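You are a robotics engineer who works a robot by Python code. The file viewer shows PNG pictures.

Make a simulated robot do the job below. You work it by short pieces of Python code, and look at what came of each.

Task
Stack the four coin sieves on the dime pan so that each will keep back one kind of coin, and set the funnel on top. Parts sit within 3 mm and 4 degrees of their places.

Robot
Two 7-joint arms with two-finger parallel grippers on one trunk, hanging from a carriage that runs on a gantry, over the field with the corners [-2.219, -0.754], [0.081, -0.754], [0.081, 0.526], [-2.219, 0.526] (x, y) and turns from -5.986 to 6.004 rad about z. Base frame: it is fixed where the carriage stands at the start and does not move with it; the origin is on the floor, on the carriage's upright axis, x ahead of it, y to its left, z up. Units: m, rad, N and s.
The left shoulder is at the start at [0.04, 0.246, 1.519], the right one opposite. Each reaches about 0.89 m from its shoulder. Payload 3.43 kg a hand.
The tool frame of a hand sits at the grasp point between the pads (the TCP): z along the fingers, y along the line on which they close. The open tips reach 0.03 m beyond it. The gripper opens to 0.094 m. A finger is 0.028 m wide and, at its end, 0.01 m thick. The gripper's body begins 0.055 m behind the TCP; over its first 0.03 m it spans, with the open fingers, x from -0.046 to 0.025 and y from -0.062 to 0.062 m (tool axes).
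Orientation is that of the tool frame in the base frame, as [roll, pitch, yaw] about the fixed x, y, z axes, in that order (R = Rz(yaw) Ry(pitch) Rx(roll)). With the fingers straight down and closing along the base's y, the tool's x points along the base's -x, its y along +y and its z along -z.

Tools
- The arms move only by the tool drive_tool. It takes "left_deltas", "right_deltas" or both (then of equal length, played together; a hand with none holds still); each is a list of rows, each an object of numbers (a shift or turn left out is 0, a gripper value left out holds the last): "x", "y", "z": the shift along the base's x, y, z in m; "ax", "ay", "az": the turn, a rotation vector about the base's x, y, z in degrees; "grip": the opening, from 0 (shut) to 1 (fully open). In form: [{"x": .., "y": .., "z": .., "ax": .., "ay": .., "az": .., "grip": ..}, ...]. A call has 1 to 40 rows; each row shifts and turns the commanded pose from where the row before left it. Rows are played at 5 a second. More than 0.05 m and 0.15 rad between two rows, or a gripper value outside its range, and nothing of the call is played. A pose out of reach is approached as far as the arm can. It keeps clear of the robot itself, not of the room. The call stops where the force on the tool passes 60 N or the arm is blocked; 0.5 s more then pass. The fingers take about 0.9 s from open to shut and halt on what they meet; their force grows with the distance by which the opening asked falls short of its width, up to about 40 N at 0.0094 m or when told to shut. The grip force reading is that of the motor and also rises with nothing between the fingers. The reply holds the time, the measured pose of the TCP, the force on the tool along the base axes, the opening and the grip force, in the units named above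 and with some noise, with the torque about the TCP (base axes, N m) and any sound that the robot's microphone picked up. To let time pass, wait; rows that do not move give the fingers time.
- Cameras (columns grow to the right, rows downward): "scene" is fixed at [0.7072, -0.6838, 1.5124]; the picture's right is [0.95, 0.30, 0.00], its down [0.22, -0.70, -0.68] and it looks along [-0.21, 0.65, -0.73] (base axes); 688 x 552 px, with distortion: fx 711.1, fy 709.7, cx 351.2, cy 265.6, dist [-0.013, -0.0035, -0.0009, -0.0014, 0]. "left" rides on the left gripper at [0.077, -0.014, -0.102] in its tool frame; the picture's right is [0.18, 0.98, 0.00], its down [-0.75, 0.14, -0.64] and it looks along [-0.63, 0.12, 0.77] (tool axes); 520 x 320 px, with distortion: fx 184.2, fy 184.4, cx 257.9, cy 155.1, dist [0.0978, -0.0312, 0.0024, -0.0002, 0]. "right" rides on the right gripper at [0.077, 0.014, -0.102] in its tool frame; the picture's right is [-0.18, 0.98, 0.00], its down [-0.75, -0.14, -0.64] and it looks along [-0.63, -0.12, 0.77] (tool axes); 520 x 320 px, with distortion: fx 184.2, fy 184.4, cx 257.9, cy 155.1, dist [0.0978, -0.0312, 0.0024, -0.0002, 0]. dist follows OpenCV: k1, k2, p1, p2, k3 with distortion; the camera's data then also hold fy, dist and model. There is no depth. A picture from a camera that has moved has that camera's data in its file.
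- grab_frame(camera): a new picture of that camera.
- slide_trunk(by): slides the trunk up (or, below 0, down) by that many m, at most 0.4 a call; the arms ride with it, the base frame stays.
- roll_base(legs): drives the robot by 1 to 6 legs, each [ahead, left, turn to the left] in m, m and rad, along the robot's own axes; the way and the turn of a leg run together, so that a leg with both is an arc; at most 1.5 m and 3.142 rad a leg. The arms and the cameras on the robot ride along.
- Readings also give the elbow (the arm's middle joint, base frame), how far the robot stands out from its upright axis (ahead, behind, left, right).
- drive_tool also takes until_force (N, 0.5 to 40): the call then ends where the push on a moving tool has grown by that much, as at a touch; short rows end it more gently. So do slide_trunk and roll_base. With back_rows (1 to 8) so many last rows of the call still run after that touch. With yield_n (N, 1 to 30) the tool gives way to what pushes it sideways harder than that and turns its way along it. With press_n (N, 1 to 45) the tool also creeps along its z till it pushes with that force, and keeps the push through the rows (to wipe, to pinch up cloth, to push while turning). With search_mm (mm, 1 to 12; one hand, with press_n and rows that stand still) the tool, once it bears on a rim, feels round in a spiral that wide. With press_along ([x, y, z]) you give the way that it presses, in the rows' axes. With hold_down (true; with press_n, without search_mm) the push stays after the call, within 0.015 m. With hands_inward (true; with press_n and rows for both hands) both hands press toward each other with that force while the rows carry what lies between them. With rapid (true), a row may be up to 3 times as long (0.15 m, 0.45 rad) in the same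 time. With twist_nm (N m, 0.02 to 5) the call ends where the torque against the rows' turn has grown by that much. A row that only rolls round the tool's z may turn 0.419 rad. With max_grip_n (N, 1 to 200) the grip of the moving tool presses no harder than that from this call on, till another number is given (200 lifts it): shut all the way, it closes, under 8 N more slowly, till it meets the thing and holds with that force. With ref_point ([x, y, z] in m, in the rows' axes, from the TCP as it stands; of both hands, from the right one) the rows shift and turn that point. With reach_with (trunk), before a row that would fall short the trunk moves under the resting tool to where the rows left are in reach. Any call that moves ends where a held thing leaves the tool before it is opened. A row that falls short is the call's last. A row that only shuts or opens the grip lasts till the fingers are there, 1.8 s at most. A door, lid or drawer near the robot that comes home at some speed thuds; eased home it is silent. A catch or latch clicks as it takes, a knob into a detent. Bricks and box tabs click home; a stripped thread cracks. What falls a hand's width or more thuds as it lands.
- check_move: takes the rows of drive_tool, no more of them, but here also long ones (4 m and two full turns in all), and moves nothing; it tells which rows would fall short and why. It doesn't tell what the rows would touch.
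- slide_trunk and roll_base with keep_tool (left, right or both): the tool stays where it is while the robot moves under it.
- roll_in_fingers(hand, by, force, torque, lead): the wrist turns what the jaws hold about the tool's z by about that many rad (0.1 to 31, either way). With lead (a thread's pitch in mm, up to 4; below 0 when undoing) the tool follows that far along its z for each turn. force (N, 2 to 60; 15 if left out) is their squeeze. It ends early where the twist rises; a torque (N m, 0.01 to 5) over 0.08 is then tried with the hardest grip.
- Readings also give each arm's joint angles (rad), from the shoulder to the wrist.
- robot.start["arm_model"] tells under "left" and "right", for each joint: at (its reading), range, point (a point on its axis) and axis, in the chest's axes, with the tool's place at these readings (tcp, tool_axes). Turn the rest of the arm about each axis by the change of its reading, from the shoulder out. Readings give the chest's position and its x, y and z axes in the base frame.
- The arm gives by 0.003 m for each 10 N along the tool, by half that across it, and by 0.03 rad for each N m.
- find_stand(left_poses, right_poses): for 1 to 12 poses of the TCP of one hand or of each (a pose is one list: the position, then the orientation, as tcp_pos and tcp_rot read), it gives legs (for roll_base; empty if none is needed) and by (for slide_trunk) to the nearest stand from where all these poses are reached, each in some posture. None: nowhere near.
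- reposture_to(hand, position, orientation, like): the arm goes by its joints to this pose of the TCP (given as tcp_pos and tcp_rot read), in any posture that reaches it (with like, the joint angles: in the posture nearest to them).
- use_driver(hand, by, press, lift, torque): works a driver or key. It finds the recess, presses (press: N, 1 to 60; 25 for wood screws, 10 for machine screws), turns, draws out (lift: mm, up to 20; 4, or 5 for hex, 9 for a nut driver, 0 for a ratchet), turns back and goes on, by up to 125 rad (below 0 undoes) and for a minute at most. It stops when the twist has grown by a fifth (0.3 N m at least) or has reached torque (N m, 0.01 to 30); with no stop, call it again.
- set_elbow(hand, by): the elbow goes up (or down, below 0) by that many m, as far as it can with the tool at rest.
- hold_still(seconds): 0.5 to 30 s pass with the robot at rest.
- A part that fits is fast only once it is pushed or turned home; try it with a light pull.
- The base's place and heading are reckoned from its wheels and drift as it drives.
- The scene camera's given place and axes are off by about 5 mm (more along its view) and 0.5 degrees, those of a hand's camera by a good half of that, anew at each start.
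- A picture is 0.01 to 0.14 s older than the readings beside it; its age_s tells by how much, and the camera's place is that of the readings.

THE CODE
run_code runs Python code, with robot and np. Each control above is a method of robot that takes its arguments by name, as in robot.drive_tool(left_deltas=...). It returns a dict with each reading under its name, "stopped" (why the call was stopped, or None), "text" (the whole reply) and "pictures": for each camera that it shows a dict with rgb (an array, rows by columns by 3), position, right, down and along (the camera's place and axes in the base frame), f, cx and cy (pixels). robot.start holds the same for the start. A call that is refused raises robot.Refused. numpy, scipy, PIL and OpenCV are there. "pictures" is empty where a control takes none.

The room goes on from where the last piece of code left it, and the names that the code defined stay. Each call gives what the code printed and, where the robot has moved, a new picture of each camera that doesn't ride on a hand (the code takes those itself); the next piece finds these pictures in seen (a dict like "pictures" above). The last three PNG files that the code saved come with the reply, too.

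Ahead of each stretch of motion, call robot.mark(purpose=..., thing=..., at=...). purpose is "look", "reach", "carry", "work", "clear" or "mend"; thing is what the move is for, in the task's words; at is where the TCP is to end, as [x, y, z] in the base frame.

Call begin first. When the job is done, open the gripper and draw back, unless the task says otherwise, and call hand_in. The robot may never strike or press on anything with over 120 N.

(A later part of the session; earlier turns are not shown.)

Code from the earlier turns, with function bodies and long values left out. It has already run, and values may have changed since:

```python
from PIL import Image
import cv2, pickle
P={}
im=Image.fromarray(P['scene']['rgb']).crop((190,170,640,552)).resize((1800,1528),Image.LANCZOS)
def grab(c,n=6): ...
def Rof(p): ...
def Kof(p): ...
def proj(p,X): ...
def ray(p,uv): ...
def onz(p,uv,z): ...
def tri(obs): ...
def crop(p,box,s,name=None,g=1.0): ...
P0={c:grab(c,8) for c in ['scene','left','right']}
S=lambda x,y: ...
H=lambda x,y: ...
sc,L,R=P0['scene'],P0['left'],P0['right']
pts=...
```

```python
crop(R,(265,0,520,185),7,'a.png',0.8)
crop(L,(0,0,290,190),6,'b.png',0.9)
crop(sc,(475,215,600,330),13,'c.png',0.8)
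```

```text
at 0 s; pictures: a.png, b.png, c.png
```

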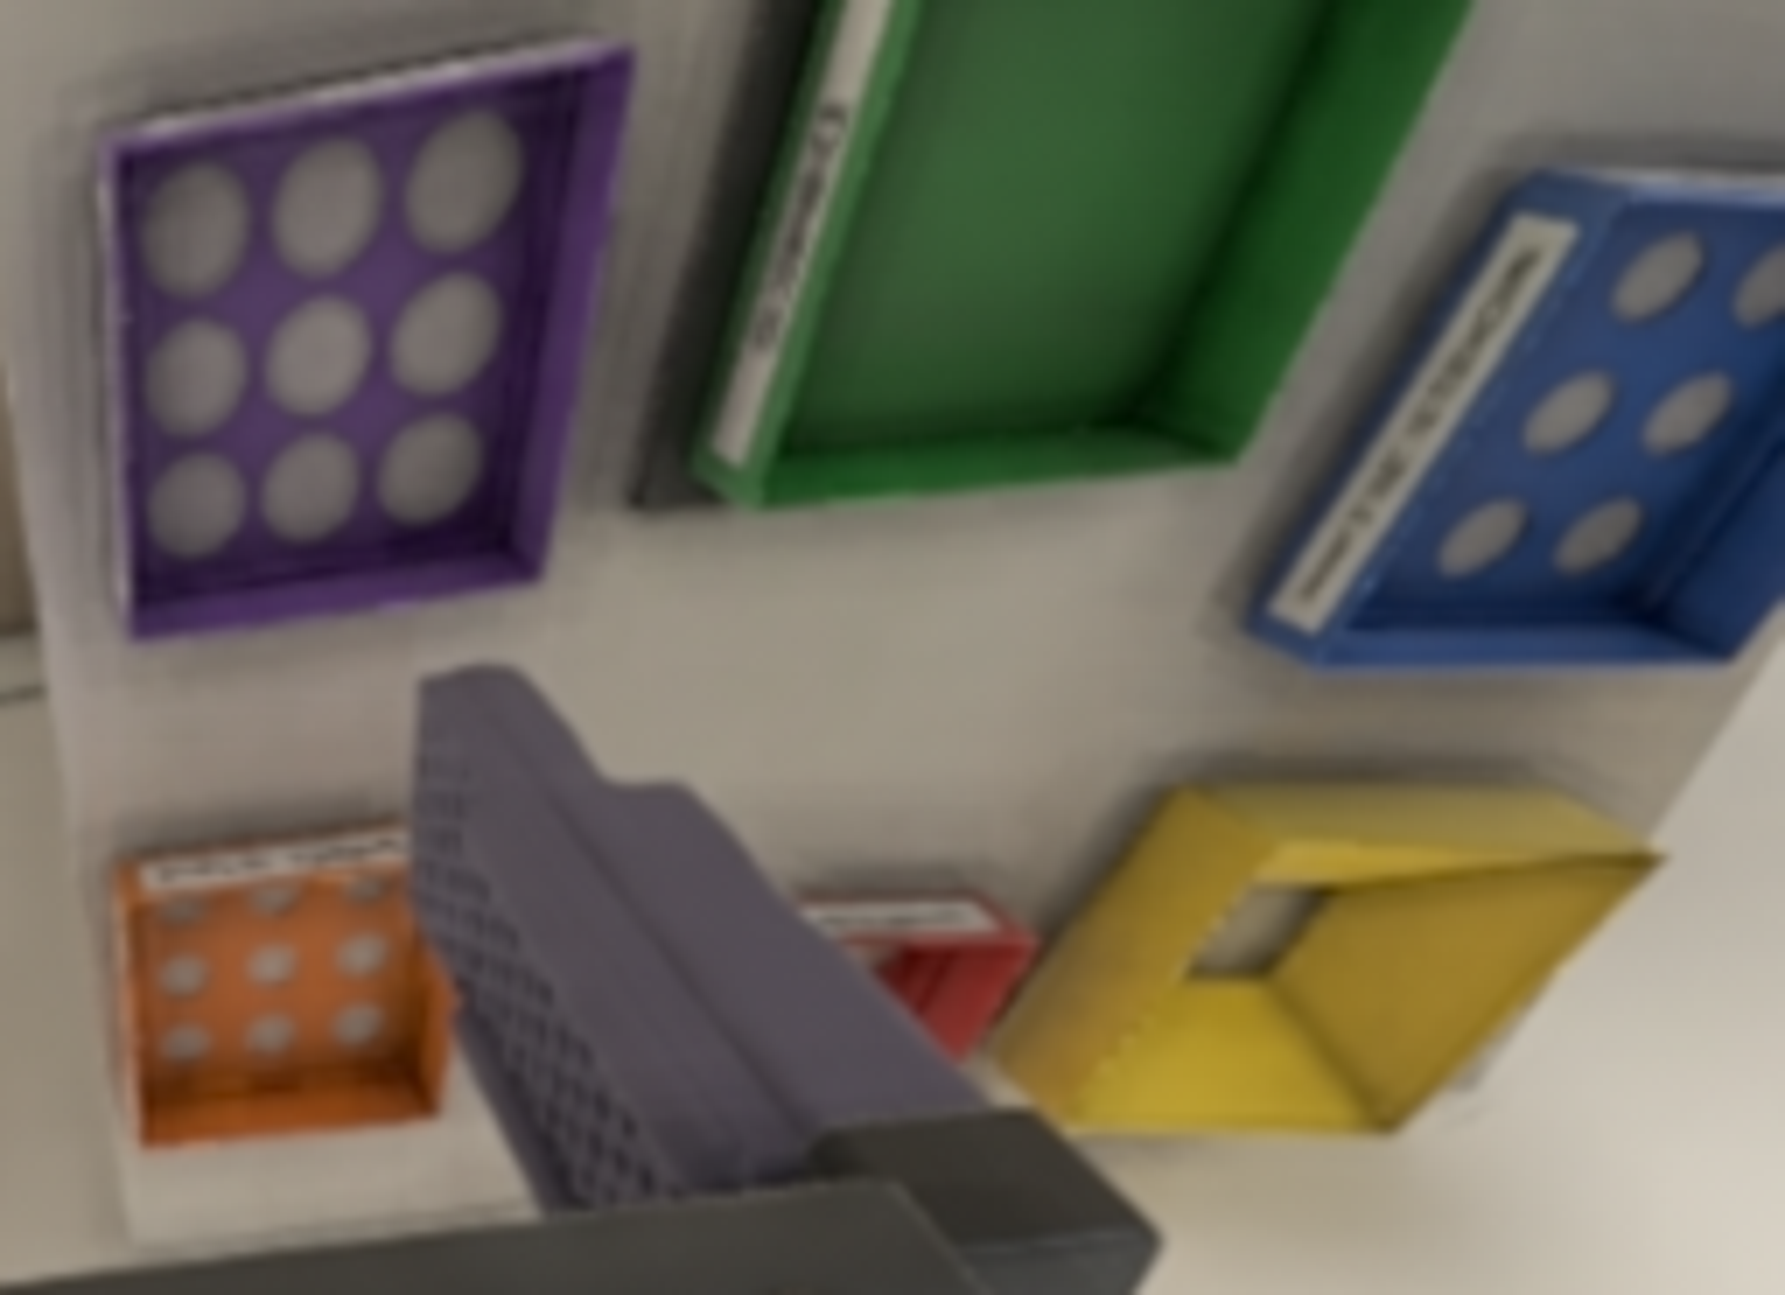

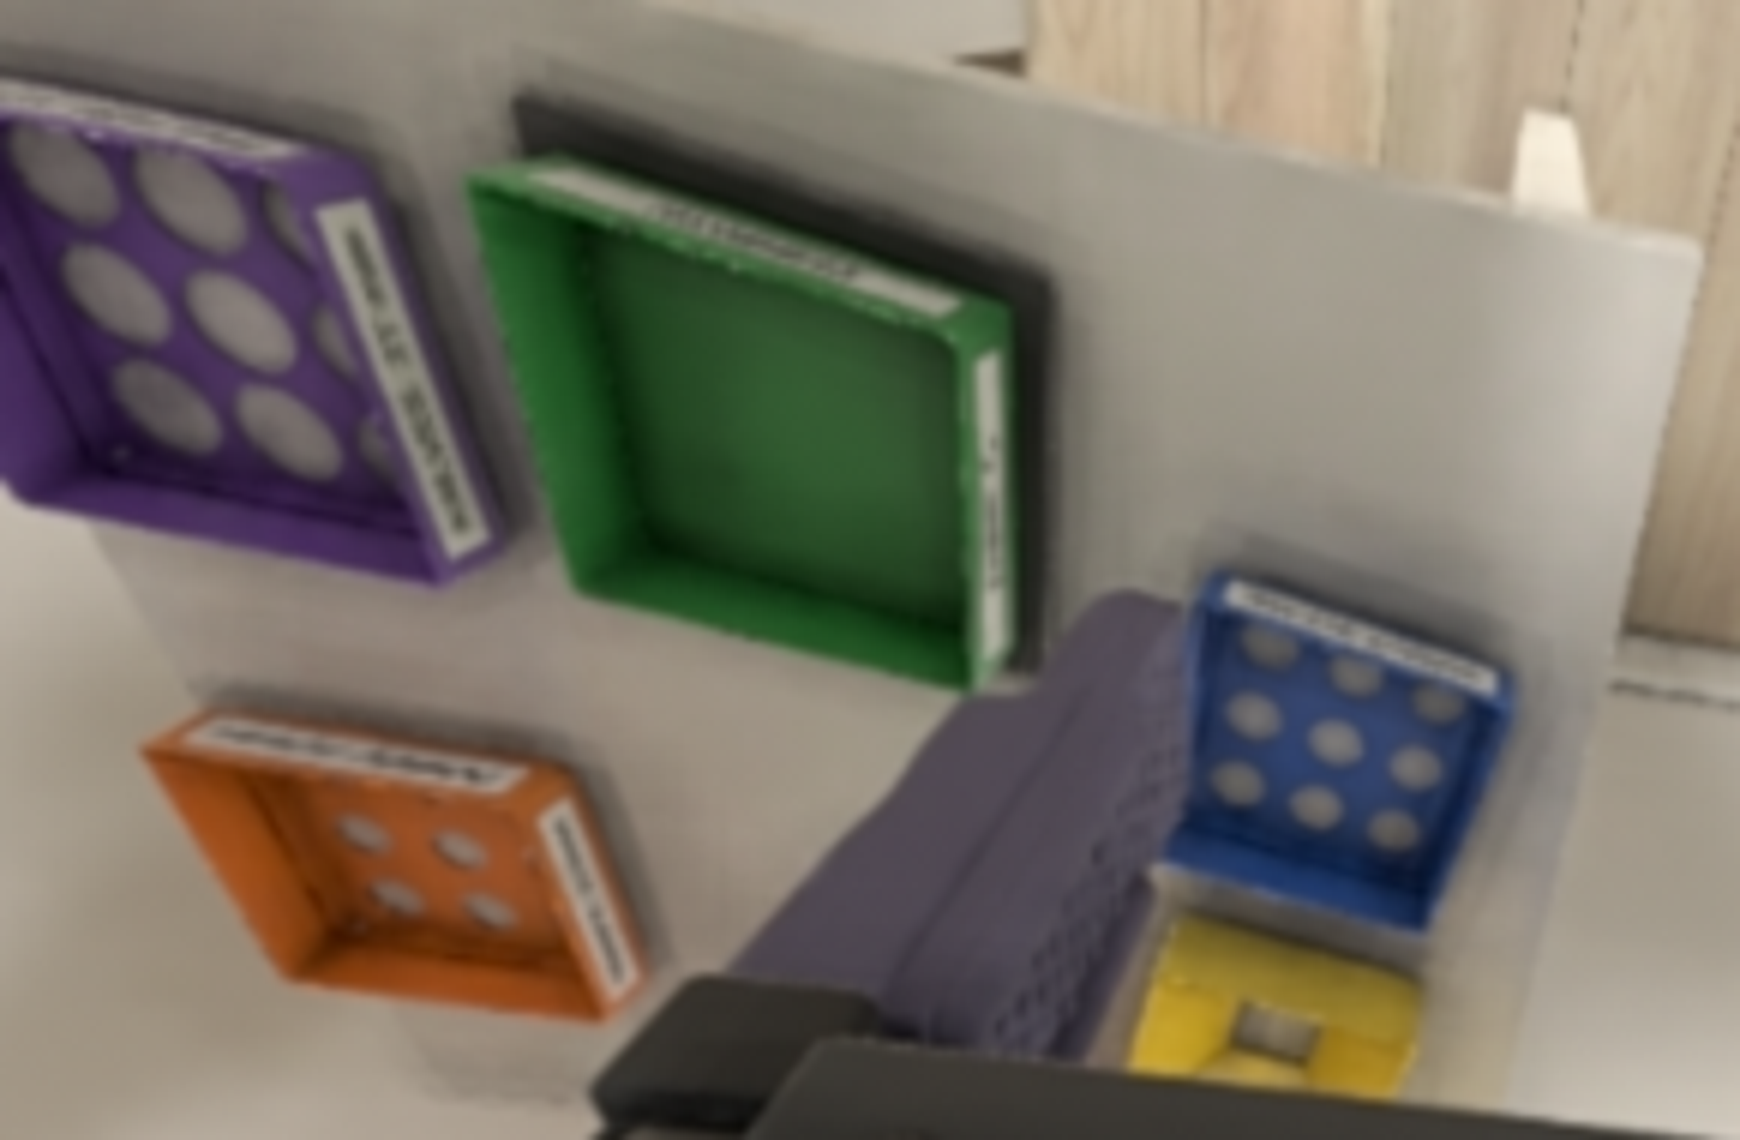

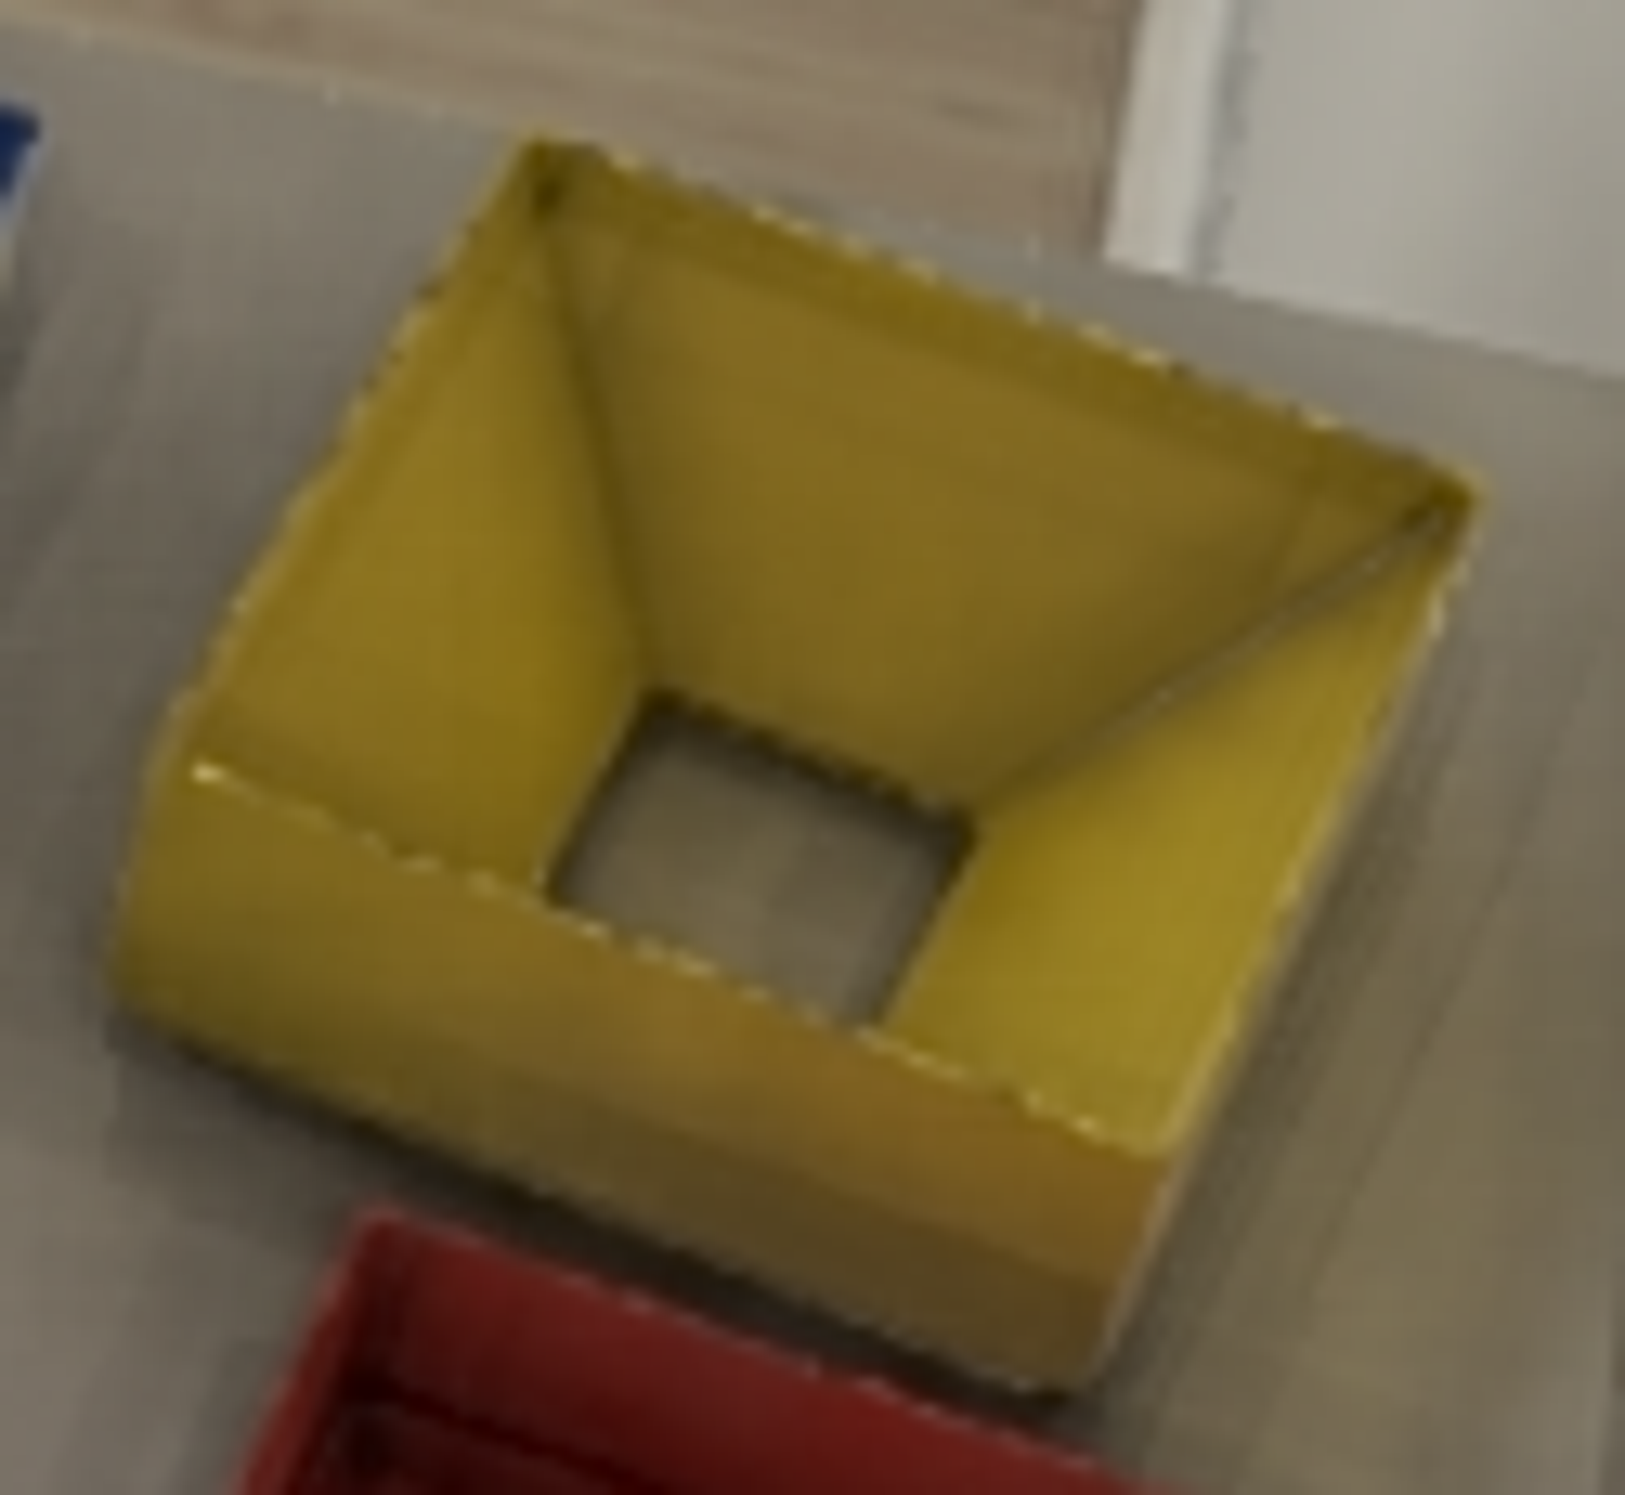

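```python
from scipy.optimize import least_squares
from scipy.spatial.transform import Rotation as Rot
from scipy.ndimage import map_coordinates, gaussian_filter1d
from PIL import ImageDraw
def corr(p,c):
    # c: shift (camera axes, m) and turn (camera axes, rad)
    q=dict(p); R0=Rof(p); q['position']=p['position']+np.array(c[:3])@R0
    R1=Rot.from_rotvec(c[3:6]).as_matrix().T@R0
    q['right'],q['down'],q['along']=R1; return q
def Rz(a): return Rot.from_euler('z',a).as_matrix()
def C(box,s): return lambda x,y:(box[0]+(x+.5)/s-.5,box[1]+(y+.5)/s-.5)
A1=C((230,240),8);B1=C((370,190),7);C1=C((380,385),9);RA=C((265,0),7);LB=C((0,0),6);FC=C((475,215),13)
# (part, kind, sx, sy, cam, uv)
ob=[]
def add(part,kind,cam,f,lst):
    for sx,sy,x,y in lst: ob.append((part,kind,sx,sy,cam,f(x,y)))
add('g','top','scene',A1,[(-1,-1,437,572),(-1,1,738,130),(1,1,1328,328),(1,-1,1075,805)])
add('g','bot','scene',A1,[(-1,-1,447,718),(1,-1,1060,945)])
add('g','top','left',LB,[(-1,-1,463,178),(1,-1,575,593),(1,1,975,693)])
add('g','top','right',RA,[(1,-1,752,510),(1,1,1240,463)])
add('p','top','scene',A1,[(-1,-1,68,1445),(-1,1,390,872),(1,1,1052,1082)])
add('p','bot','scene',A1,[(1,-1,785,1790)])
add('p','hole','scene',A1,[(-1,1,474,1151),(0,1,661,1214),(1,1,852,1277),(-1,0,390,1316),(0,0,580,1380),(1,0,775,1447)])
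add('p','hole','right',RA,[(-1,-1,195,230),(-1,0,327,207),(-1,1,463,181),(0,-1,196,378),(0,0,318,356),(0,1,446,334),(1,-1,196,506),(1,0,311,488),(1,1,430,468)])
add('p','top','right',RA,[(1,-1,132,642),(1,1,543,580),(-1,1,638,45)])
add('p','hole','left',LB,[(0,-1,116,295),(0,0,242,322),(1,-1,167,407),(1,0,290,432)])
add('p','top','left',LB,[(1,1,442,588)])
add('o','top','scene',C1,[(-1,1,412,138),(1,1,1248,398)])
add('o','bot','scene',C1,[(-1,-1,148,975),(1,-1,1020,1282)])
add('o','hole','scene',C1,[(-1,1,514,468),(0,1,746,543),(1,1,985,622),(-1,0,448,676),(0,0,686,753),(1,0,931,833)])
add('o','hole','right',RA,[(0,-1,184,974),(0,0,272,964),(0,1,362,955),(1,-1,185,1043),(1,0,270,1033),(1,1,357,1023)])
add('o','top','right',RA,[(1,-1,142,1147),(1,1,440,1113)])
add('o','top','left',LB,[(-1,-1,138,750),(1,-1,283,980),(1,1,607,1023)])
add('o','hole','left',LB,[(0,-1,364,833),(0,0,461,849),(1,-1,396,897),(1,0,490,912)])
add('b','top','scene',B1,[(-1,1,285,72),(1,1,760,237),(-1,-1,62,385)])
add('b','bot','scene',B1,[(-1,-1,58,478),(1,-1,542,667)])
add('b','hole','scene',B1,[(-1,1,326,280),(0,1,460,329),(1,1,596,379),(-1,0,264,371),(0,0,400,422),(1,0,538,473)])
add('b','hole','left',LB,[(0,-1,1253,717),(0,0,1335,742),(0,1,1416,767),(1,-1,1237,783),(1,0,1316,807),(1,1,1393,830)])
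add('b','top','left',LB,[(1,1,1428,932),(1,-1,1160,862)])
add('b','hole','right',RA,[(-1,0,1657,278),(0,0,1569,413),(0,1,1687,414),(1,0,1482,537),(1,1,1598,536)])
add('b','top','right',RA,[(1,-1,1315,668),(1,1,1732,661)])
add('r','top','scene',B1,[(-1,1,932,820),(1,1,1510,1037)])
add('r','bot','scene',B1,[(-1,-1,716,1335),(1,-1,1310,1582)])
add('r','hole','scene',B1,[(-1,1,983,1060),(0,1,1145,1122),(1,1,1311,1185),(-1,0,930,1182),(0,0,1094,1247),(1,0,1262,1312)])
add('r','top','right',RA,[(-1,1,1040,938)])
add('y','top','scene',FC,[(-1,1,530,130),(1,1,1490,478),(-1,-1,150,760),(1,-1,1170,1170)])
add('y','bot','scene',FC,[(-1,-1,100,1000),(1,-1,1085,1410)])
add('y','top','right',RA,[(-1,1,1675,855),(1,1,1393,1135)])
add('y','bot','right',RA,[(-1,-1,1180,785),(1,-1,990,1060)])
add('y','bot','left',LB,[(-1,-1,1178,915)])
names=['g','o','b','r','p','y']
par0=dict(W=.11,zs=.787,zb=.758,zf=.752,pitch=.031,zg=.797,zgb=.76,zy=.80)
init=dict(g=[.515,-.1,-.1],o=[.71,-.27,0],b=[.6,.06,-.15],r=[.77,-.1,-.1],p=[.515,-.26,0],y=[.75,.05,-.2])
def unpack(v):
    d=dict(zip(par0,v[:8])); po={n:v[8+3*i:11+3*i] for i,n in enumerate(names)}
    cc={c:v[26+6*i:32+6*i] for i,c in enumerate(['scene','left','right'])}
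    return d,po,cc
def mp(d,po,part,kind,sx,sy):
    h=d['pitch'] if kind=='hole' else d['W']/2
    z={'top':{'g':d['zg'],'y':d['zy']}.get(part,d['zs']),'bot':d['zgb'] if part=='g' else d['zb'],'hole':d['zf']}[kind]
    x,y,a=po[part]; return Rz(a)@np.array([sx*h,sy*h,0])+[x,y,z]
sig={'scene':np.array([.004,.004,.007,.007,.007,.007]),'left':np.array([.002,.002,.003,.004,.004,.004]),'right':np.array([.002,.002,.003,.004,.004,.004])}
def res(v):
    d,po,cc=unpack(v); cams={c:corr(P0[c],cc[c]) for c in cc}; r=[]
    for part,kind,sx,sy,cam,uv in ob:
        r+=list((proj(cams[cam],mp(d,po,part,kind,sx,sy))[0]-uv)/(0.25 if kind=='hole' else .6))
    for c in cc: r+=list(cc[c]/sig[c])
    return np.array(r)
v0=np.r_[list(par0.values()),np.ravel([init[n] for n in names]),np.zeros(18)]
s=least_squares(res,v0,x_scale=0.001,loss='soft_l1')
d,po,cc=unpack(s.x); print({k:round(x,4) for k,x in d.items()})
for n in names: print(n,np.round(po[n][:2],4),np.degrees(po[n][2]).round(2))
for c in cc: print(c,np.round(cc[c][:3]*1000,1),np.degrees(cc[c][3:]).round(2))
r=res(s.x); print(np.sqrt(np.mean(r**2)))
cov=np.linalg.inv(s.jac.T@s.jac); print(np.sqrt(np.diag(cov))[:26].round(4))
for o,e in zip(ob,r[:-18].reshape(-1,2)):
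    if np.abs(e).max()>2: print(o[:5],e.round(1))
```

```text
{'W': np.float64(0.1099), 'zs': np.float64(0.7855), 'zb': np.float64(0.7579), 'zf': np.float64(0.7524), 'pitch': np.float64(0.0319), 'zg': np.float64(0.7953), 'zgb': np.float64(0.758), 'zy': np.float64(0.7967)}
g [ 0.519  -0.0971] -6.47
o [ 0.7147 -0.2696] -2.56
b [0.6005 0.0635] -10.1
r [ 0.7717 -0.1034] -9.19
p [ 0.521  -0.2543] -2.92
y [0.7595 0.0457] -11.9
scene [0.9 0.3 8.8] [ 0.14  0.63 -0.57]
left [ 0.5 -0.5 -0.6] [0.38 0.08 0.2 ]
right [-0.6  0.9  0.1] [-0.14 -0.03  0.01]
0.6084838101652268
[0.0008 0.0032 0.0033 0.0034 0.0002 0.003  0.0034 0.0032 0.0021 0.0016
 0.0054 0.003  0.002  0.0042 0.0026 0.0021 0.0046 0.0034 0.0019 0.005
 0.002  0.0017 0.0039 0.0034 0.0023 0.0057]
('b', 'top', 1, -1, 'left') [-3.7 -0.9]
at 0 s; pictures: none, as the robot has not moved
```

```python
AM=robot.start['arm_model']
def fk(h,q):
    m=AM[h]; Rm=np.eye(3); t=np.zeros(3); pts=[]
    for i in range(7):
        a=np.array(m['axis'][i]); a=a/np.linalg.norm(a); p=np.array(m['point'][i])
        pts.append(Rm@p+t)
        Ri=Rot.from_rotvec(a*(q[i]-m['at'][i])).as_matrix()
        t=Rm@(p-Ri@p)+t; Rm=Rm@Ri
    return Rm@np.array(m['tcp'])+t, Rm@np.array(m['tool_axes']).T, pts
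RD=np.diag([-1.,1,-1])
def ik(h,X,Rt,chest):
    m=AM[h]; rg=np.array(m['range']); q0=np.array(m['at'])
    def f(q):
        p,Rr,_=fk(h,q); mg=np.minimum(q-rg[:,0],rg[:,1]-q)
        return np.r_[(p+chest-X)*100,Rot.from_matrix(Rr@Rt.T).as_rotvec()*20,0.01*(q-q0),np.maximum(0,.25-mg)*.3]
    s=least_squares(f,q0,bounds=(rg[:,0],rg[:,1])); q=s.x
    return q,np.linalg.norm(s.fun[:3])*10,np.minimum(q-rg[:,0],rg[:,1]-q).min(),fk(h,q)[2][3]+chest
def wallpose(h,pose,z):
    x,y,a=pose; X=np.array([x,y,z])+Rz(a)@[-.054,0,0]
    return X,Rz(a+(np.pi/2 if h=='right' else -np.pi/2))@RD
jobs=[('right','o',.7975),('right','g',.835),('left','b',.7975),('left','g',.863),('right','r',.7975),('right','g',.91),('right','p',.7975),('right','g',.94),('left','y',.82),('left','g',.99)]
for bx in [0.0,0.08]:
  for cz in [1.37,1.32,1.28]:
    print('base',bx,'chest',cz)
    for h,n,z in jobs:
        q,e,mg,el=ik(h,*wallpose(h,po[n],z),np.array([bx,0,cz]))
        print('  ',h,n,z,'err %.1f margin %.2f'%(e,mg),q.round(2),el.round(2))
def rpy(Rm): return list(Rot.from_matrix(Rm).as_euler('xyz'))
lp=[list(wallpose(h,po[n],z)[0])+rpy(wallpose(h,po[n],z)[1]) for h,n,z in jobs if h=='left']
rp=[list(wallpose(h,po[n],z)[0])+rpy(wallpose(h,po[n],z)[1]) for h,n,z in jobs if h=='right']
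print(robot.find_stand(left_poses=lp,right_poses=rp)['text'])
```

```text
base 0.0 chest 1.37
   right o 0.7975 err 16.6 margin 0.14 [ 0.92  0.03  0.02  0.18 -0.   -1.03 -1.56] [ 0.33 -0.26  1.19]
   right g 0.835 err 0.0 margin 0.33 [ 0.19 -0.07 -0.25  1.4  -0.48 -1.61 -0.72] [ 0.13 -0.22  1.04]
   left b 0.7975 err 0.0 margin 0.34 [ 0.57 -0.06 -0.38  0.79 -0.61 -1.3  -0.8 ] [0.25 0.21 1.1 ]
   left g 0.863 err 0.0 margin 0.16 [ 0.71 -0.24 -0.74  0.77 -1.23 -1.24  0.24] [0.27 0.15 1.14]
   right r 0.7975 err 58.8 margin 0.14 [ 0.93 -0.18 -0.13  0.18 -0.   -0.92 -1.19] [ 0.33 -0.18  1.2 ]
   right g 0.91 err 0.0 margin 0.19 [ 0.17 -0.08 -0.31  1.62 -0.1  -1.81 -1.04] [ 0.13 -0.21  1.04]
   right p 0.7975 err 0.0 margin 0.46 [ 0.15  0.06  0.08  1.36 -0.66 -1.5  -0.95] [ 0.12 -0.27  1.04]
   right g 0.94 err 0.0 margin 0.11 [ 0.19 -0.08 -0.33  1.69 -0.04 -1.89 -1.09] [ 0.13 -0.21  1.04]
   left y 0.82 err 49.4 margin 0.14 [ 0.96 -0.23 -0.16  0.18 -0.   -0.97 -1.5 ] [0.33 0.16 1.21]
   left g 0.99 err 0.0 margin 0.09 [ 0.46 -0.27 -0.73  1.39  0.35 -1.92 -1.25] [0.2  0.14 1.09]
base 0.0 chest 1.32
   right o 0.7975 err 1.0 margin 0.15 [ 0.98  0.03  0.02  0.18 -0.   -1.16 -1.56] [ 0.34 -0.26  1.16]
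   right g 0.835 err 0.0 margin 0.25 [ 0.17 -0.12 -0.19  1.54 -0.49 -1.76 -0.77] [ 0.13 -0.2   0.99]
   left b 0.7975 err 0.0 margin 0.32 [ 0.52 -0.09 -0.26  0.99 -0.72 -1.49 -0.76] [0.23 0.21 1.04]
   left g 0.863 err 0.0 margin 0.12 [ 0.38 -0.28 -0.64  1.25  0.11 -1.72 -1.1 ] [0.18 0.13 1.03]
   right r 0.7975 err 41.6 margin 0.14 [ 1.   -0.19 -0.12  0.18 -0.   -1.03 -1.19] [ 0.34 -0.18  1.17]
   right g 0.91 err 0.0 margin 0.06 [ 0.21 -0.08 -0.33  1.72 -0.02 -1.95 -1.09] [ 0.14 -0.21  1.  ]
   right p 0.7975 err 0.0 margin 0.34 [ 0.14 -0.04  0.18  1.52 -0.66 -1.67 -1.04] [ 0.12 -0.24  0.99]
   right g 0.94 err 2.0 margin 0.00 [ 0.23 -0.08 -0.34  1.78 -0.   -2.01 -1.11] [ 0.15 -0.21  1.  ]
   left y 0.82 err 33.9 margin 0.14 [ 1.02 -0.24 -0.14  0.18 -0.   -1.09 -1.5 ] [0.34 0.16 1.18]
   left g 0.99 err 3.1 margin 0.00 [ 0.45 -0.33 -0.6   1.48  0.   -2.01 -1.01] [0.2  0.12 1.05]
base 0.0 chest 1.28
   right o 0.7975 err 0.0 margin 0.48 [ 0.85  0.08 -0.02  0.55 -0.36 -1.39 -1.22] [ 0.31 -0.27  1.08]
   right g 0.835 err 0.0 margin 0.15 [ 0.18 -0.08 -0.32  1.66 -0.05 -1.85 -1.07] [ 0.13 -0.21  0.95]
   left b 0.7975 err 0.0 margin 0.26 [ 0.49 -0.14 -0.16  1.12 -0.75 -1.64 -0.79] [0.22 0.19 1.  ]
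   left g 0.863 err 0.0 margin 0.13 [ 0.42 -0.27 -0.72  1.32  0.37 -1.83 -1.28] [0.19 0.14 1.  ]
   right r 0.7975 err 30.3 margin 0.14 [ 1.06 -0.19 -0.11  0.18 -0.   -1.12 -1.19] [ 0.34 -0.18  1.14]
   right g 0.91 err 4.8 margin 0.00 [ 0.23 -0.08 -0.34  1.8  -0.   -2.01 -1.11] [ 0.14 -0.21  0.96]
   right p 0.7975 err 0.0 margin 0.23 [ 0.12 -0.05  0.11  1.66 -0.29 -1.78 -1.34] [ 0.11 -0.23  0.95]
   right g 0.94 err 12.9 margin 0.00 [ 0.23 -0.08 -0.34  1.87 -0.   -2.01 -1.11] [ 0.14 -0.21  0.96]
   left y 0.82 err 23.7 margin 0.14 [ 1.08 -0.25 -0.13  0.18 -0.   -1.18 -1.5 ] [0.34 0.16 1.15]
   left g 0.99 err 15.4 margin 0.00 [ 0.46 -0.34 -0.59  1.54  0.   -2.01 -1.01] [0.2  0.12 1.01]
base 0.08 chest 1.37
   right o 0.7975 err 0.0 margin 0.51 [ 0.55  0.11 -0.04  0.79 -0.48 -1.32 -1.09] [ 0.32 -0.28  1.1 ]
   right g 0.835 err 0.0 margin 0.36 [-0.04 -0.03 -0.29  1.67 -0.49 -1.65 -0.68] [ 0.14 -0.23  1.03]
   left b 0.7975 err 0.0 margin 0.39 [ 0.3  -0.01 -0.35  1.19 -0.77 -1.44 -0.64] [0.25 0.23 1.06]
   left g 0.863 err 0.0 margin 0.21 [ 0.19 -0.19 -0.74  1.39 -0.06 -1.66 -0.86] [0.21 0.16 1.05]
   right r 0.7975 err 14.5 margin 0.14 [ 0.9  -0.2  -0.15  0.18 -0.   -1.04 -1.16] [ 0.4  -0.18  1.19]
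   right g 0.91 err 0.0 margin 0.16 [-0.03 -0.   -0.4   1.87 -0.05 -1.85 -1.01] [ 0.14 -0.23  1.03]
   right p 0.7975 err 0.0 margin 0.41 [-0.09  0.01  0.14  1.62 -0.7  -1.53 -0.95] [ 0.12 -0.25  1.03]
   right g 0.94 err 0.0 margin 0.07 [-0.01 -0.01 -0.41  1.94 -0.02 -1.93 -1.02] [ 0.15 -0.23  1.03]
   left y 0.82 err 6.7 margin 0.14 [ 0.92 -0.25 -0.19  0.18 -0.   -1.1  -1.47] [0.4  0.16 1.2 ]
   left g 0.99 err 0.0 margin 0.01 [ 0.28 -0.2  -0.81  1.66  0.16 -2.   -1.01] [0.23 0.16 1.06]
base 0.08 chest 1.32
   right o 0.7975 err 0.0 margin 0.48 [ 0.51  0.08  0.06  1.   -0.58 -1.5  -1.04] [ 0.31 -0.28  1.04]
   right g 0.835 err 0.0 margin 0.22 [-0.05 -0.02 -0.36  1.82 -0.16 -1.78 -0.94] [ 0.13 -0.23  0.98]
   left b 0.7975 err 0.0 margin 0.30 [ 0.24 -0.1  -0.21  1.36 -0.79 -1.64 -0.73] [0.23 0.21 1.  ]
   left g 0.863 err 0.0 margin 0.21 [ 0.22 -0.18 -0.81  1.51  0.17 -1.8  -1.03] [0.21 0.16 1.  ]
   right r 0.7975 err 0.0 margin 0.23 [ 0.92 -0.18 -0.2   0.28 -0.15 -1.21 -1.01] [ 0.4  -0.18  1.14]
   right g 0.91 err 0.0 margin 0.02 [ 0.01 -0.01 -0.42  1.98 -0.02 -1.99 -1.03] [ 0.15 -0.23  0.98]
   right p 0.7975 err 0.0 margin 0.30 [-0.09 -0.1   0.22  1.78 -0.65 -1.7  -1.1 ] [ 0.12 -0.22  0.98]
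   right g 0.94 err 6.2 margin 0.00 [ 0.01 -0.01 -0.42  2.05 -0.   -2.01 -1.04] [ 0.15 -0.23  0.98]
   left y 0.82 err 0.0 margin 0.23 [ 0.9  -0.17 -0.31  0.41 -0.49 -1.27 -0.98] [0.4  0.18 1.14]
   left g 0.99 err 12.8 margin 0.00 [ 0.25 -0.24 -0.74  1.76  0.   -2.01 -0.91] [0.22 0.15 1.01]
base 0.08 chest 1.28
   right o 0.7975 err 0.0 margin 0.37 [ 0.5   0.04  0.14  1.12 -0.61 -1.64 -1.06] [ 0.31 -0.26  1.  ]
   right g 0.835 err 0.0 margin 0.12 [-0.02 -0.   -0.41  1.91 -0.03 -1.89 -1.02] [ 0.14 -0.23  0.94]
   left b 0.7975 err 0.0 margin 0.25 [ 0.2  -0.15 -0.19  1.5  -0.59 -1.76 -0.94] [0.22 0.19 0.96]
   left g 0.863 err 0.0 margin 0.11 [ 0.24 -0.19 -0.81  1.6   0.16 -1.9  -1.01] [0.22 0.16 0.97]
   right r 0.7975 err 0.0 margin 0.26 [ 0.8  -0.14 -0.19  0.62 -0.28 -1.43 -0.9 ] [ 0.38 -0.19  1.07]
   right g 0.91 err 8.8 margin 0.00 [ 0.01 -0.   -0.42  2.07 -0.   -2.01 -1.04] [ 0.15 -0.23  0.94]
   right p 0.7975 err 0.0 margin 0.22 [-0.12 -0.04  0.07  1.92 -0.15 -1.79 -1.45] [ 0.11 -0.23  0.94]
   right g 0.94 err 16.3 margin 0.00 [ 0.01 -0.   -0.42  2.14 -0.   -2.01 -1.04] [ 0.15 -0.23  0.94]
   left y 0.82 err 0.0 margin 0.25 [ 0.84 -0.15 -0.23  0.63 -0.62 -1.45 -0.89] [0.39 0.19 1.08]
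   left g 0.99 err 23.2 margin 0.00 [ 0.26 -0.24 -0.74  1.84 -0.   -2.01 -0.91] [0.22 0.14 0.97]
legs: [[0.0808, 0.0, 0.0]]
by: -0.5
at 0 s; pictures: scene
```

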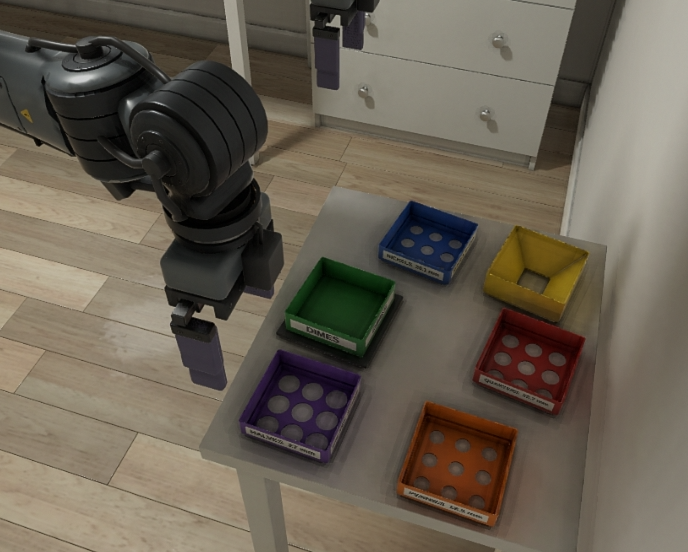

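```python
ST={}
def upd(r):
    global ST
    ST=r; return r
def pose(h,r=None):
    r=r or ST
    return np.array(r[h+'_tcp_pos'],float),Rot.from_euler('xyz',r[h+'_tcp_rot']).as_matrix()
def show(r,hs=('left','right')):
    print('t',r['time_s'],'stopped',r['stopped'],'chest',r.get('chest position'))
    for h in hs: print(' ',h,r[h+'_tcp_pos'],r[h+'_tcp_rot'],'F',r[h+'_contact_force'],'T',r[h+'_wrist_torque'],'gap',r[h+'_finger_gap'],r[h+'_finger_force'],'q',r[h+'_joint angles'])
    for l in r['text'].split('\n'):
        if any(w in l.lower() for w in ['sound','heard','short','click','thud']): print('  !',l)
from scipy.interpolate import PchipInterpolator
def path(p0,R0,way,R1=None,g0=None,g1=None,step=.03,rstep=.125,n=None,rspan=(0,1),gspan=(0,1),ease=True):
    pts=np.array([p0]+list(way),float); seg=np.linalg.norm(np.diff(pts,axis=0),axis=1)+1e-9; s=np.r_[0,np.cumsum(seg)]/seg.sum()
    f=PchipInterpolator(s,pts) if len(pts)>2 else (lambda u:pts[0]+np.outer(u,pts[1]-pts[0]))
    rv=Rot.from_matrix(R1@R0.T).as_rotvec() if R1 is not None else np.zeros(3)
    def mk(n):
        u=np.linspace(0,1,n+1)
        if ease and n>3: u=0.5*u+0.5*(1-np.cos(np.pi*u))/2
        return u,np.diff(f(u),axis=0),np.diff(np.clip((u-rspan[0])/(rspan[1]-rspan[0]),0,1))
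    if n is None:
        n=1
        while True:
            u,dp,dr=mk(n)
            if np.linalg.norm(dp,axis=1).max()<=step and dr.max()*np.linalg.norm(rv)<=rstep: break
            n+=1
    u,dp,dr=mk(n); rows=[]
    for i in range(n):
        a=np.degrees(rv*dr[i]); row=dict(x=dp[i,0],y=dp[i,1],z=dp[i,2],ax=a[0],ay=a[1],az=a[2])
        if g1 is not None: row['grip']=g0+(g1-g0)*np.clip((u[i+1]-gspan[0])/(gspan[1]-gspan[0]),0,1)
        rows.append({k:float(v) for k,v in row.items()})
    return rows
X,Rt=wallpose('right',po['o'],0.855)
robot.mark(purpose='reach',thing='pennies sieve',at=[float(X[0]),float(X[1]),0.7975])
r=upd(robot.roll_base(legs=[[0.079,0,0]])); print(r['text'])
r=upd(robot.slide_trunk(by=-0.15)); show(r)
p,Rm=pose('right')
rows=path(p,Rm,[X],Rt,1.0,0.36,rstep=.14)
print(len(rows)); print(robot.check_move(right_deltas=rows)['text'])
```

```text
time_s: 1.3
left_tcp_pos: [0.5273, 0.117, 1.0306]
left_tcp_rot: [-3.14, 0.001, 3.141]
left_contact_force: [0.1, 0.5, -0.4]
left_wrist_torque: [0.01, 0.0, -0.03]
left_finger_gap: 0.0943
left_finger_force: 0.0
left_joint angles: [0.101, -0.033, -0.304, 1.648, -0.002, -1.754, 0.307]
left_elbow: [0.1841, 0.2258, 1.1857]
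right_tcp_pos: [0.5823, -0.349, 1.0427]
right_tcp_rot: [3.141, -0.001, -3.14]
right_contact_force: [0.8, 0.3, -0.5]
right_wrist_torque: [0.0, 0.01, -0.01]
right_finger_gap: 0.0941
right_finger_force: 0.2
right_joint angles: [0.243, 0.052, 0.209, 1.503, 0.002, -1.751, -0.216]
right_elbow: [0.2313, -0.27, 1.1983]
trunk travel left (down, up): [-0.752, 0.029]
robot x, y, heading: [0.0791, -0.0004, -0.001]
stands out: [0.55, 0.094, 0.305, 0.41]
chest position: [0.0792, 0.0002, 1.5192]
chest axes: [[1.0, 0.0, 0.0001], [0.0, 1.0, 0.0], [-0.0001, 0.0, 1.0]]
t 3.7 stopped None chest [0.0794, -0.0001, 1.3713]
  left [0.5283, 0.1169, 0.8805] [-3.14, 0.001, 3.141] F [0.2, 0.0, 0.1] T [0.02, -0.01, 0.0] gap 0.0943 0.1 q [0.101, -0.031, -0.304, 1.642, 0.0, -1.747, 0.305]
  right [0.583, -0.3475, 0.8915] [3.141, -0.001, -3.14] F [-0.5, 0.7, -0.3] T [0.02, 0.0, -0.02] gap 0.0941 0.2 q [0.243, 0.052, 0.209, 1.497, 0.002, -1.745, -0.216]
14
every row is in reach
at 4 s; pictures: scene
```

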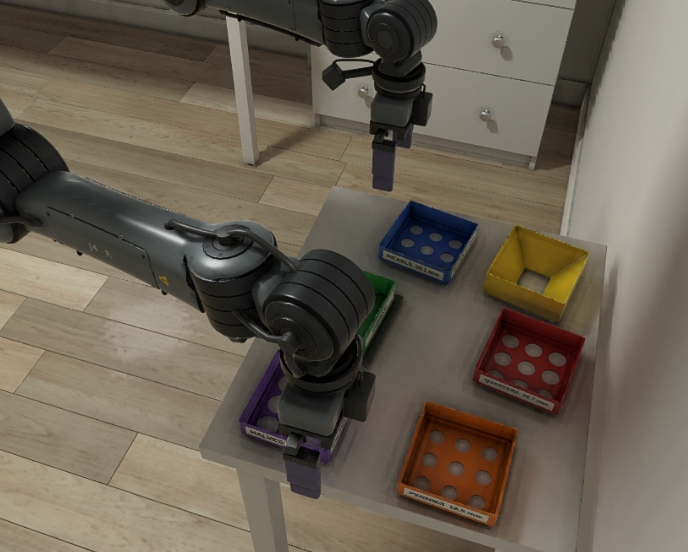

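```python
def snap(cams=('scene','left','right'),n=6):
    out={};rs=[]
    for c in cams:
        acc=[];ps=[]
        for i in range(n):
            r=robot.grab_frame(camera=c); p=r['pictures'][c]; acc.append(p['rgb'].astype(np.float32)); ps.append(p); rs.append(r)
        q=dict(p); q['rgb']=np.mean(acc,0); q['cam']=c
        for k in ['position','right','down','along']: q[k]=np.mean([np.array(x[k]) for x in ps],0)
        q['possd']=np.std([x['position'] for x in ps],0)
        out[c]=q
    for h in ['left','right']:
        if h+'_tcp_pos' in rs[0]:
            pp=np.array([r[h+'_tcp_pos'] for r in rs]); RR=Rot.from_euler('xyz',[r[h+'_tcp_rot'] for r in rs]).mean().as_matrix()
            out[h+'_pose']=(pp.mean(0),RR); out[h+'_sd']=pp.std(0)
            out[h+'_F']=np.mean([r[h+'_contact_force'] for r in rs],0); out[h+'_T']=np.mean([r[h+'_wrist_torque'] for r in rs],0)
            out[h+'_gap']=np.mean([r[h+'_finger_gap'] for r in rs])
    out['text']=rs[-1]['text']
    return out
P1=snap(); print(P1['text']); print({k:v for k,v in P1.items() if k not in('scene','left','right','text')}); print(P1['right']['possd'])
crop(P1['left'],(0,0,520,220),3,'a.png'); crop(P1['right'],(0,0,520,220),3,'b.png')
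p,Rm=P1.get('right_pose',pose('right'))
rows=path(p,Rm,[X],Rt,1.0,0.36,rstep=.14)
r=upd(robot.drive_tool(right_deltas=rows)); show(r)
P2=snap(); print(P2.get('right_pose'),X,Rt)
crop(P2['right'],(0,0,520,240),3,'c.png')
```

```text
taken
{}
[0.00000000e+00 0.00000000e+00 1.11022302e-16]
t 7.3 stopped None chest [0.0794, -0.0001, 1.3712]
  left [0.5282, 0.1169, 0.8802] [-3.14, 0.001, 3.141] F [0.3, 0.4, 0.1] T [-0.01, 0.01, 0.01] gap 0.0943 0.1 q [0.101, -0.031, -0.304, 1.641, 0.0, -1.747, 0.305]
  right [0.6604, -0.2677, 0.8559] [3.14, 0.001, -1.619] F [0.1, -0.1, 0.1] T [-0.01, 0.02, -0.01] gap 0.0389 0.0 q [0.511, 0.075, 0.079, 1.016, -0.6, -1.524, -1.03]
None [ 0.6607605  -0.26723176  0.855     ] [[-0.04465279 -0.99900257  0.        ]
 [-0.99900257  0.04465279  0.        ]
 [ 0.          0.         -1.        ]]
at 7 s; pictures: scene, a.png, b.png, c.png
```

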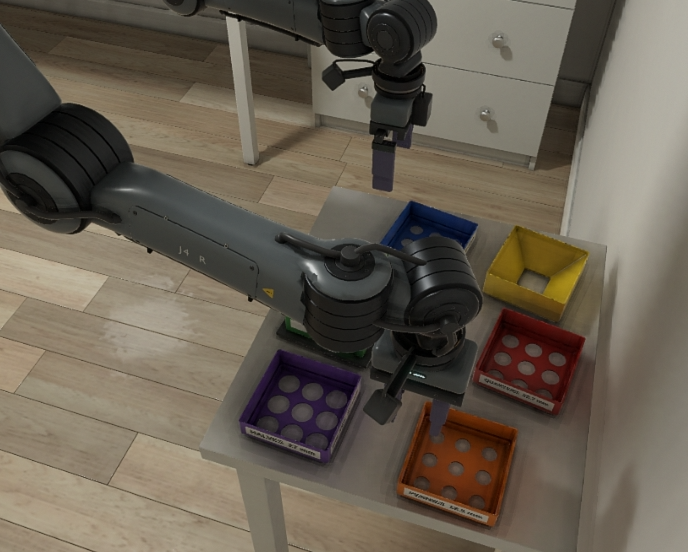

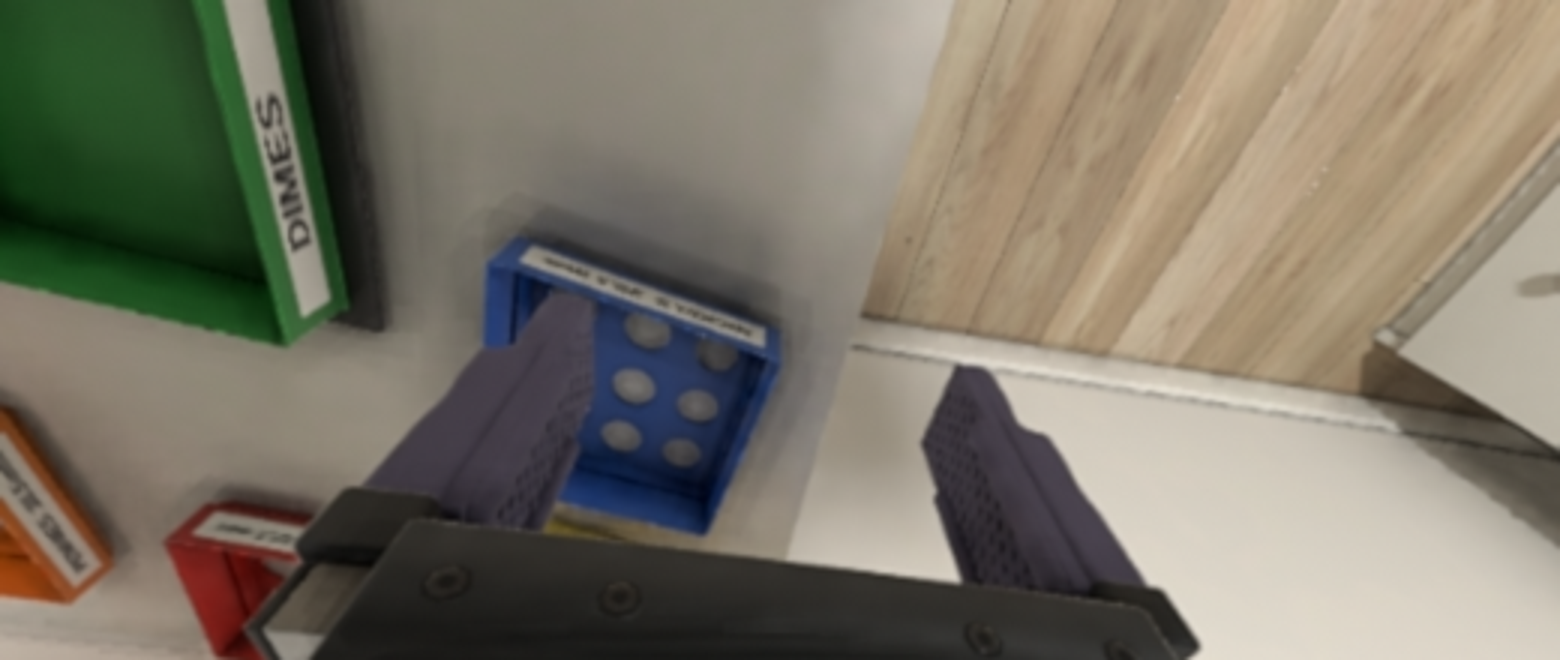

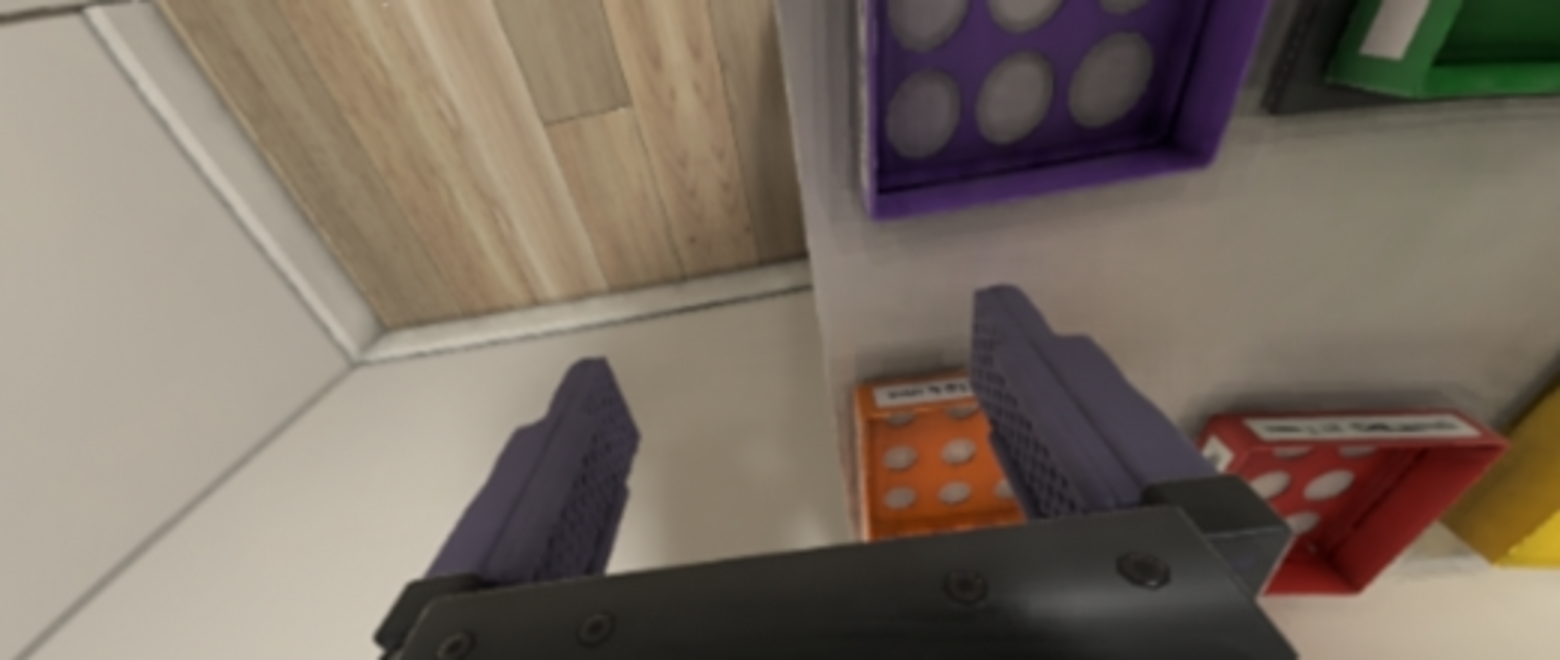

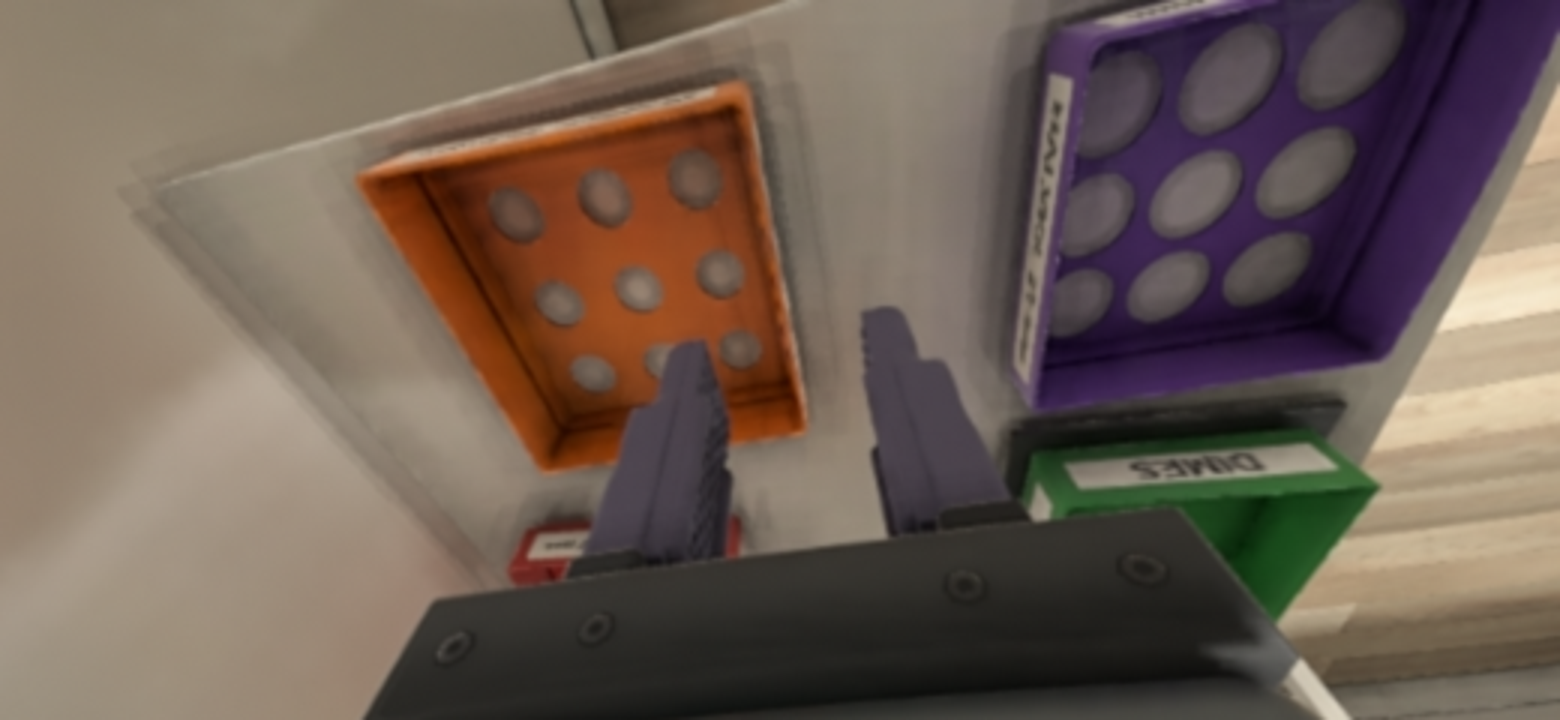

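```python
for nm,Pk in [('0',P0),('1',P1),('2',P2)]:
    for c in ['left','right']: print(nm,c,Pk[c]['position'],Pk[c]['right'],Pk[c]['along'])
print(robot.start['pictures'].keys())
crop(P2['right'],(110,15,290,170),9,'a.png',0.8)
crop(P2['right'],(325,0,520,210),8,'b.png',0.7)
```

```text
0 left [0.3711 0.104  1.1344] [-1.854e-01  9.826e-01 -2.000e-04] [ 0.6309  0.119  -0.7667]
0 right [ 0.4265 -0.334   1.1443] [1.835e-01 9.830e-01 3.000e-04] [ 0.6309 -0.1175 -0.7668]
1 left [0.4494 0.104  0.9838] [-0.1834  0.983  -0.0014] [ 0.6316  0.1167 -0.7664]
1 right [ 0.5053 -0.3332  0.9937] [0.1836 0.983  0.0012] [ 0.631  -0.1169 -0.7669]
2 left [0.4494 0.1041 0.9835] [-0.1834  0.983  -0.0014] [ 0.6315  0.1167 -0.7665]
2 right [ 0.6426 -0.3437  0.9578] [-9.728e-01  2.315e-01  5.000e-04] [ 0.1482  0.6247 -0.7668]
dict_keys(['scene', 'right', 'left'])
at 7 s; pictures: a.png, b.png
```

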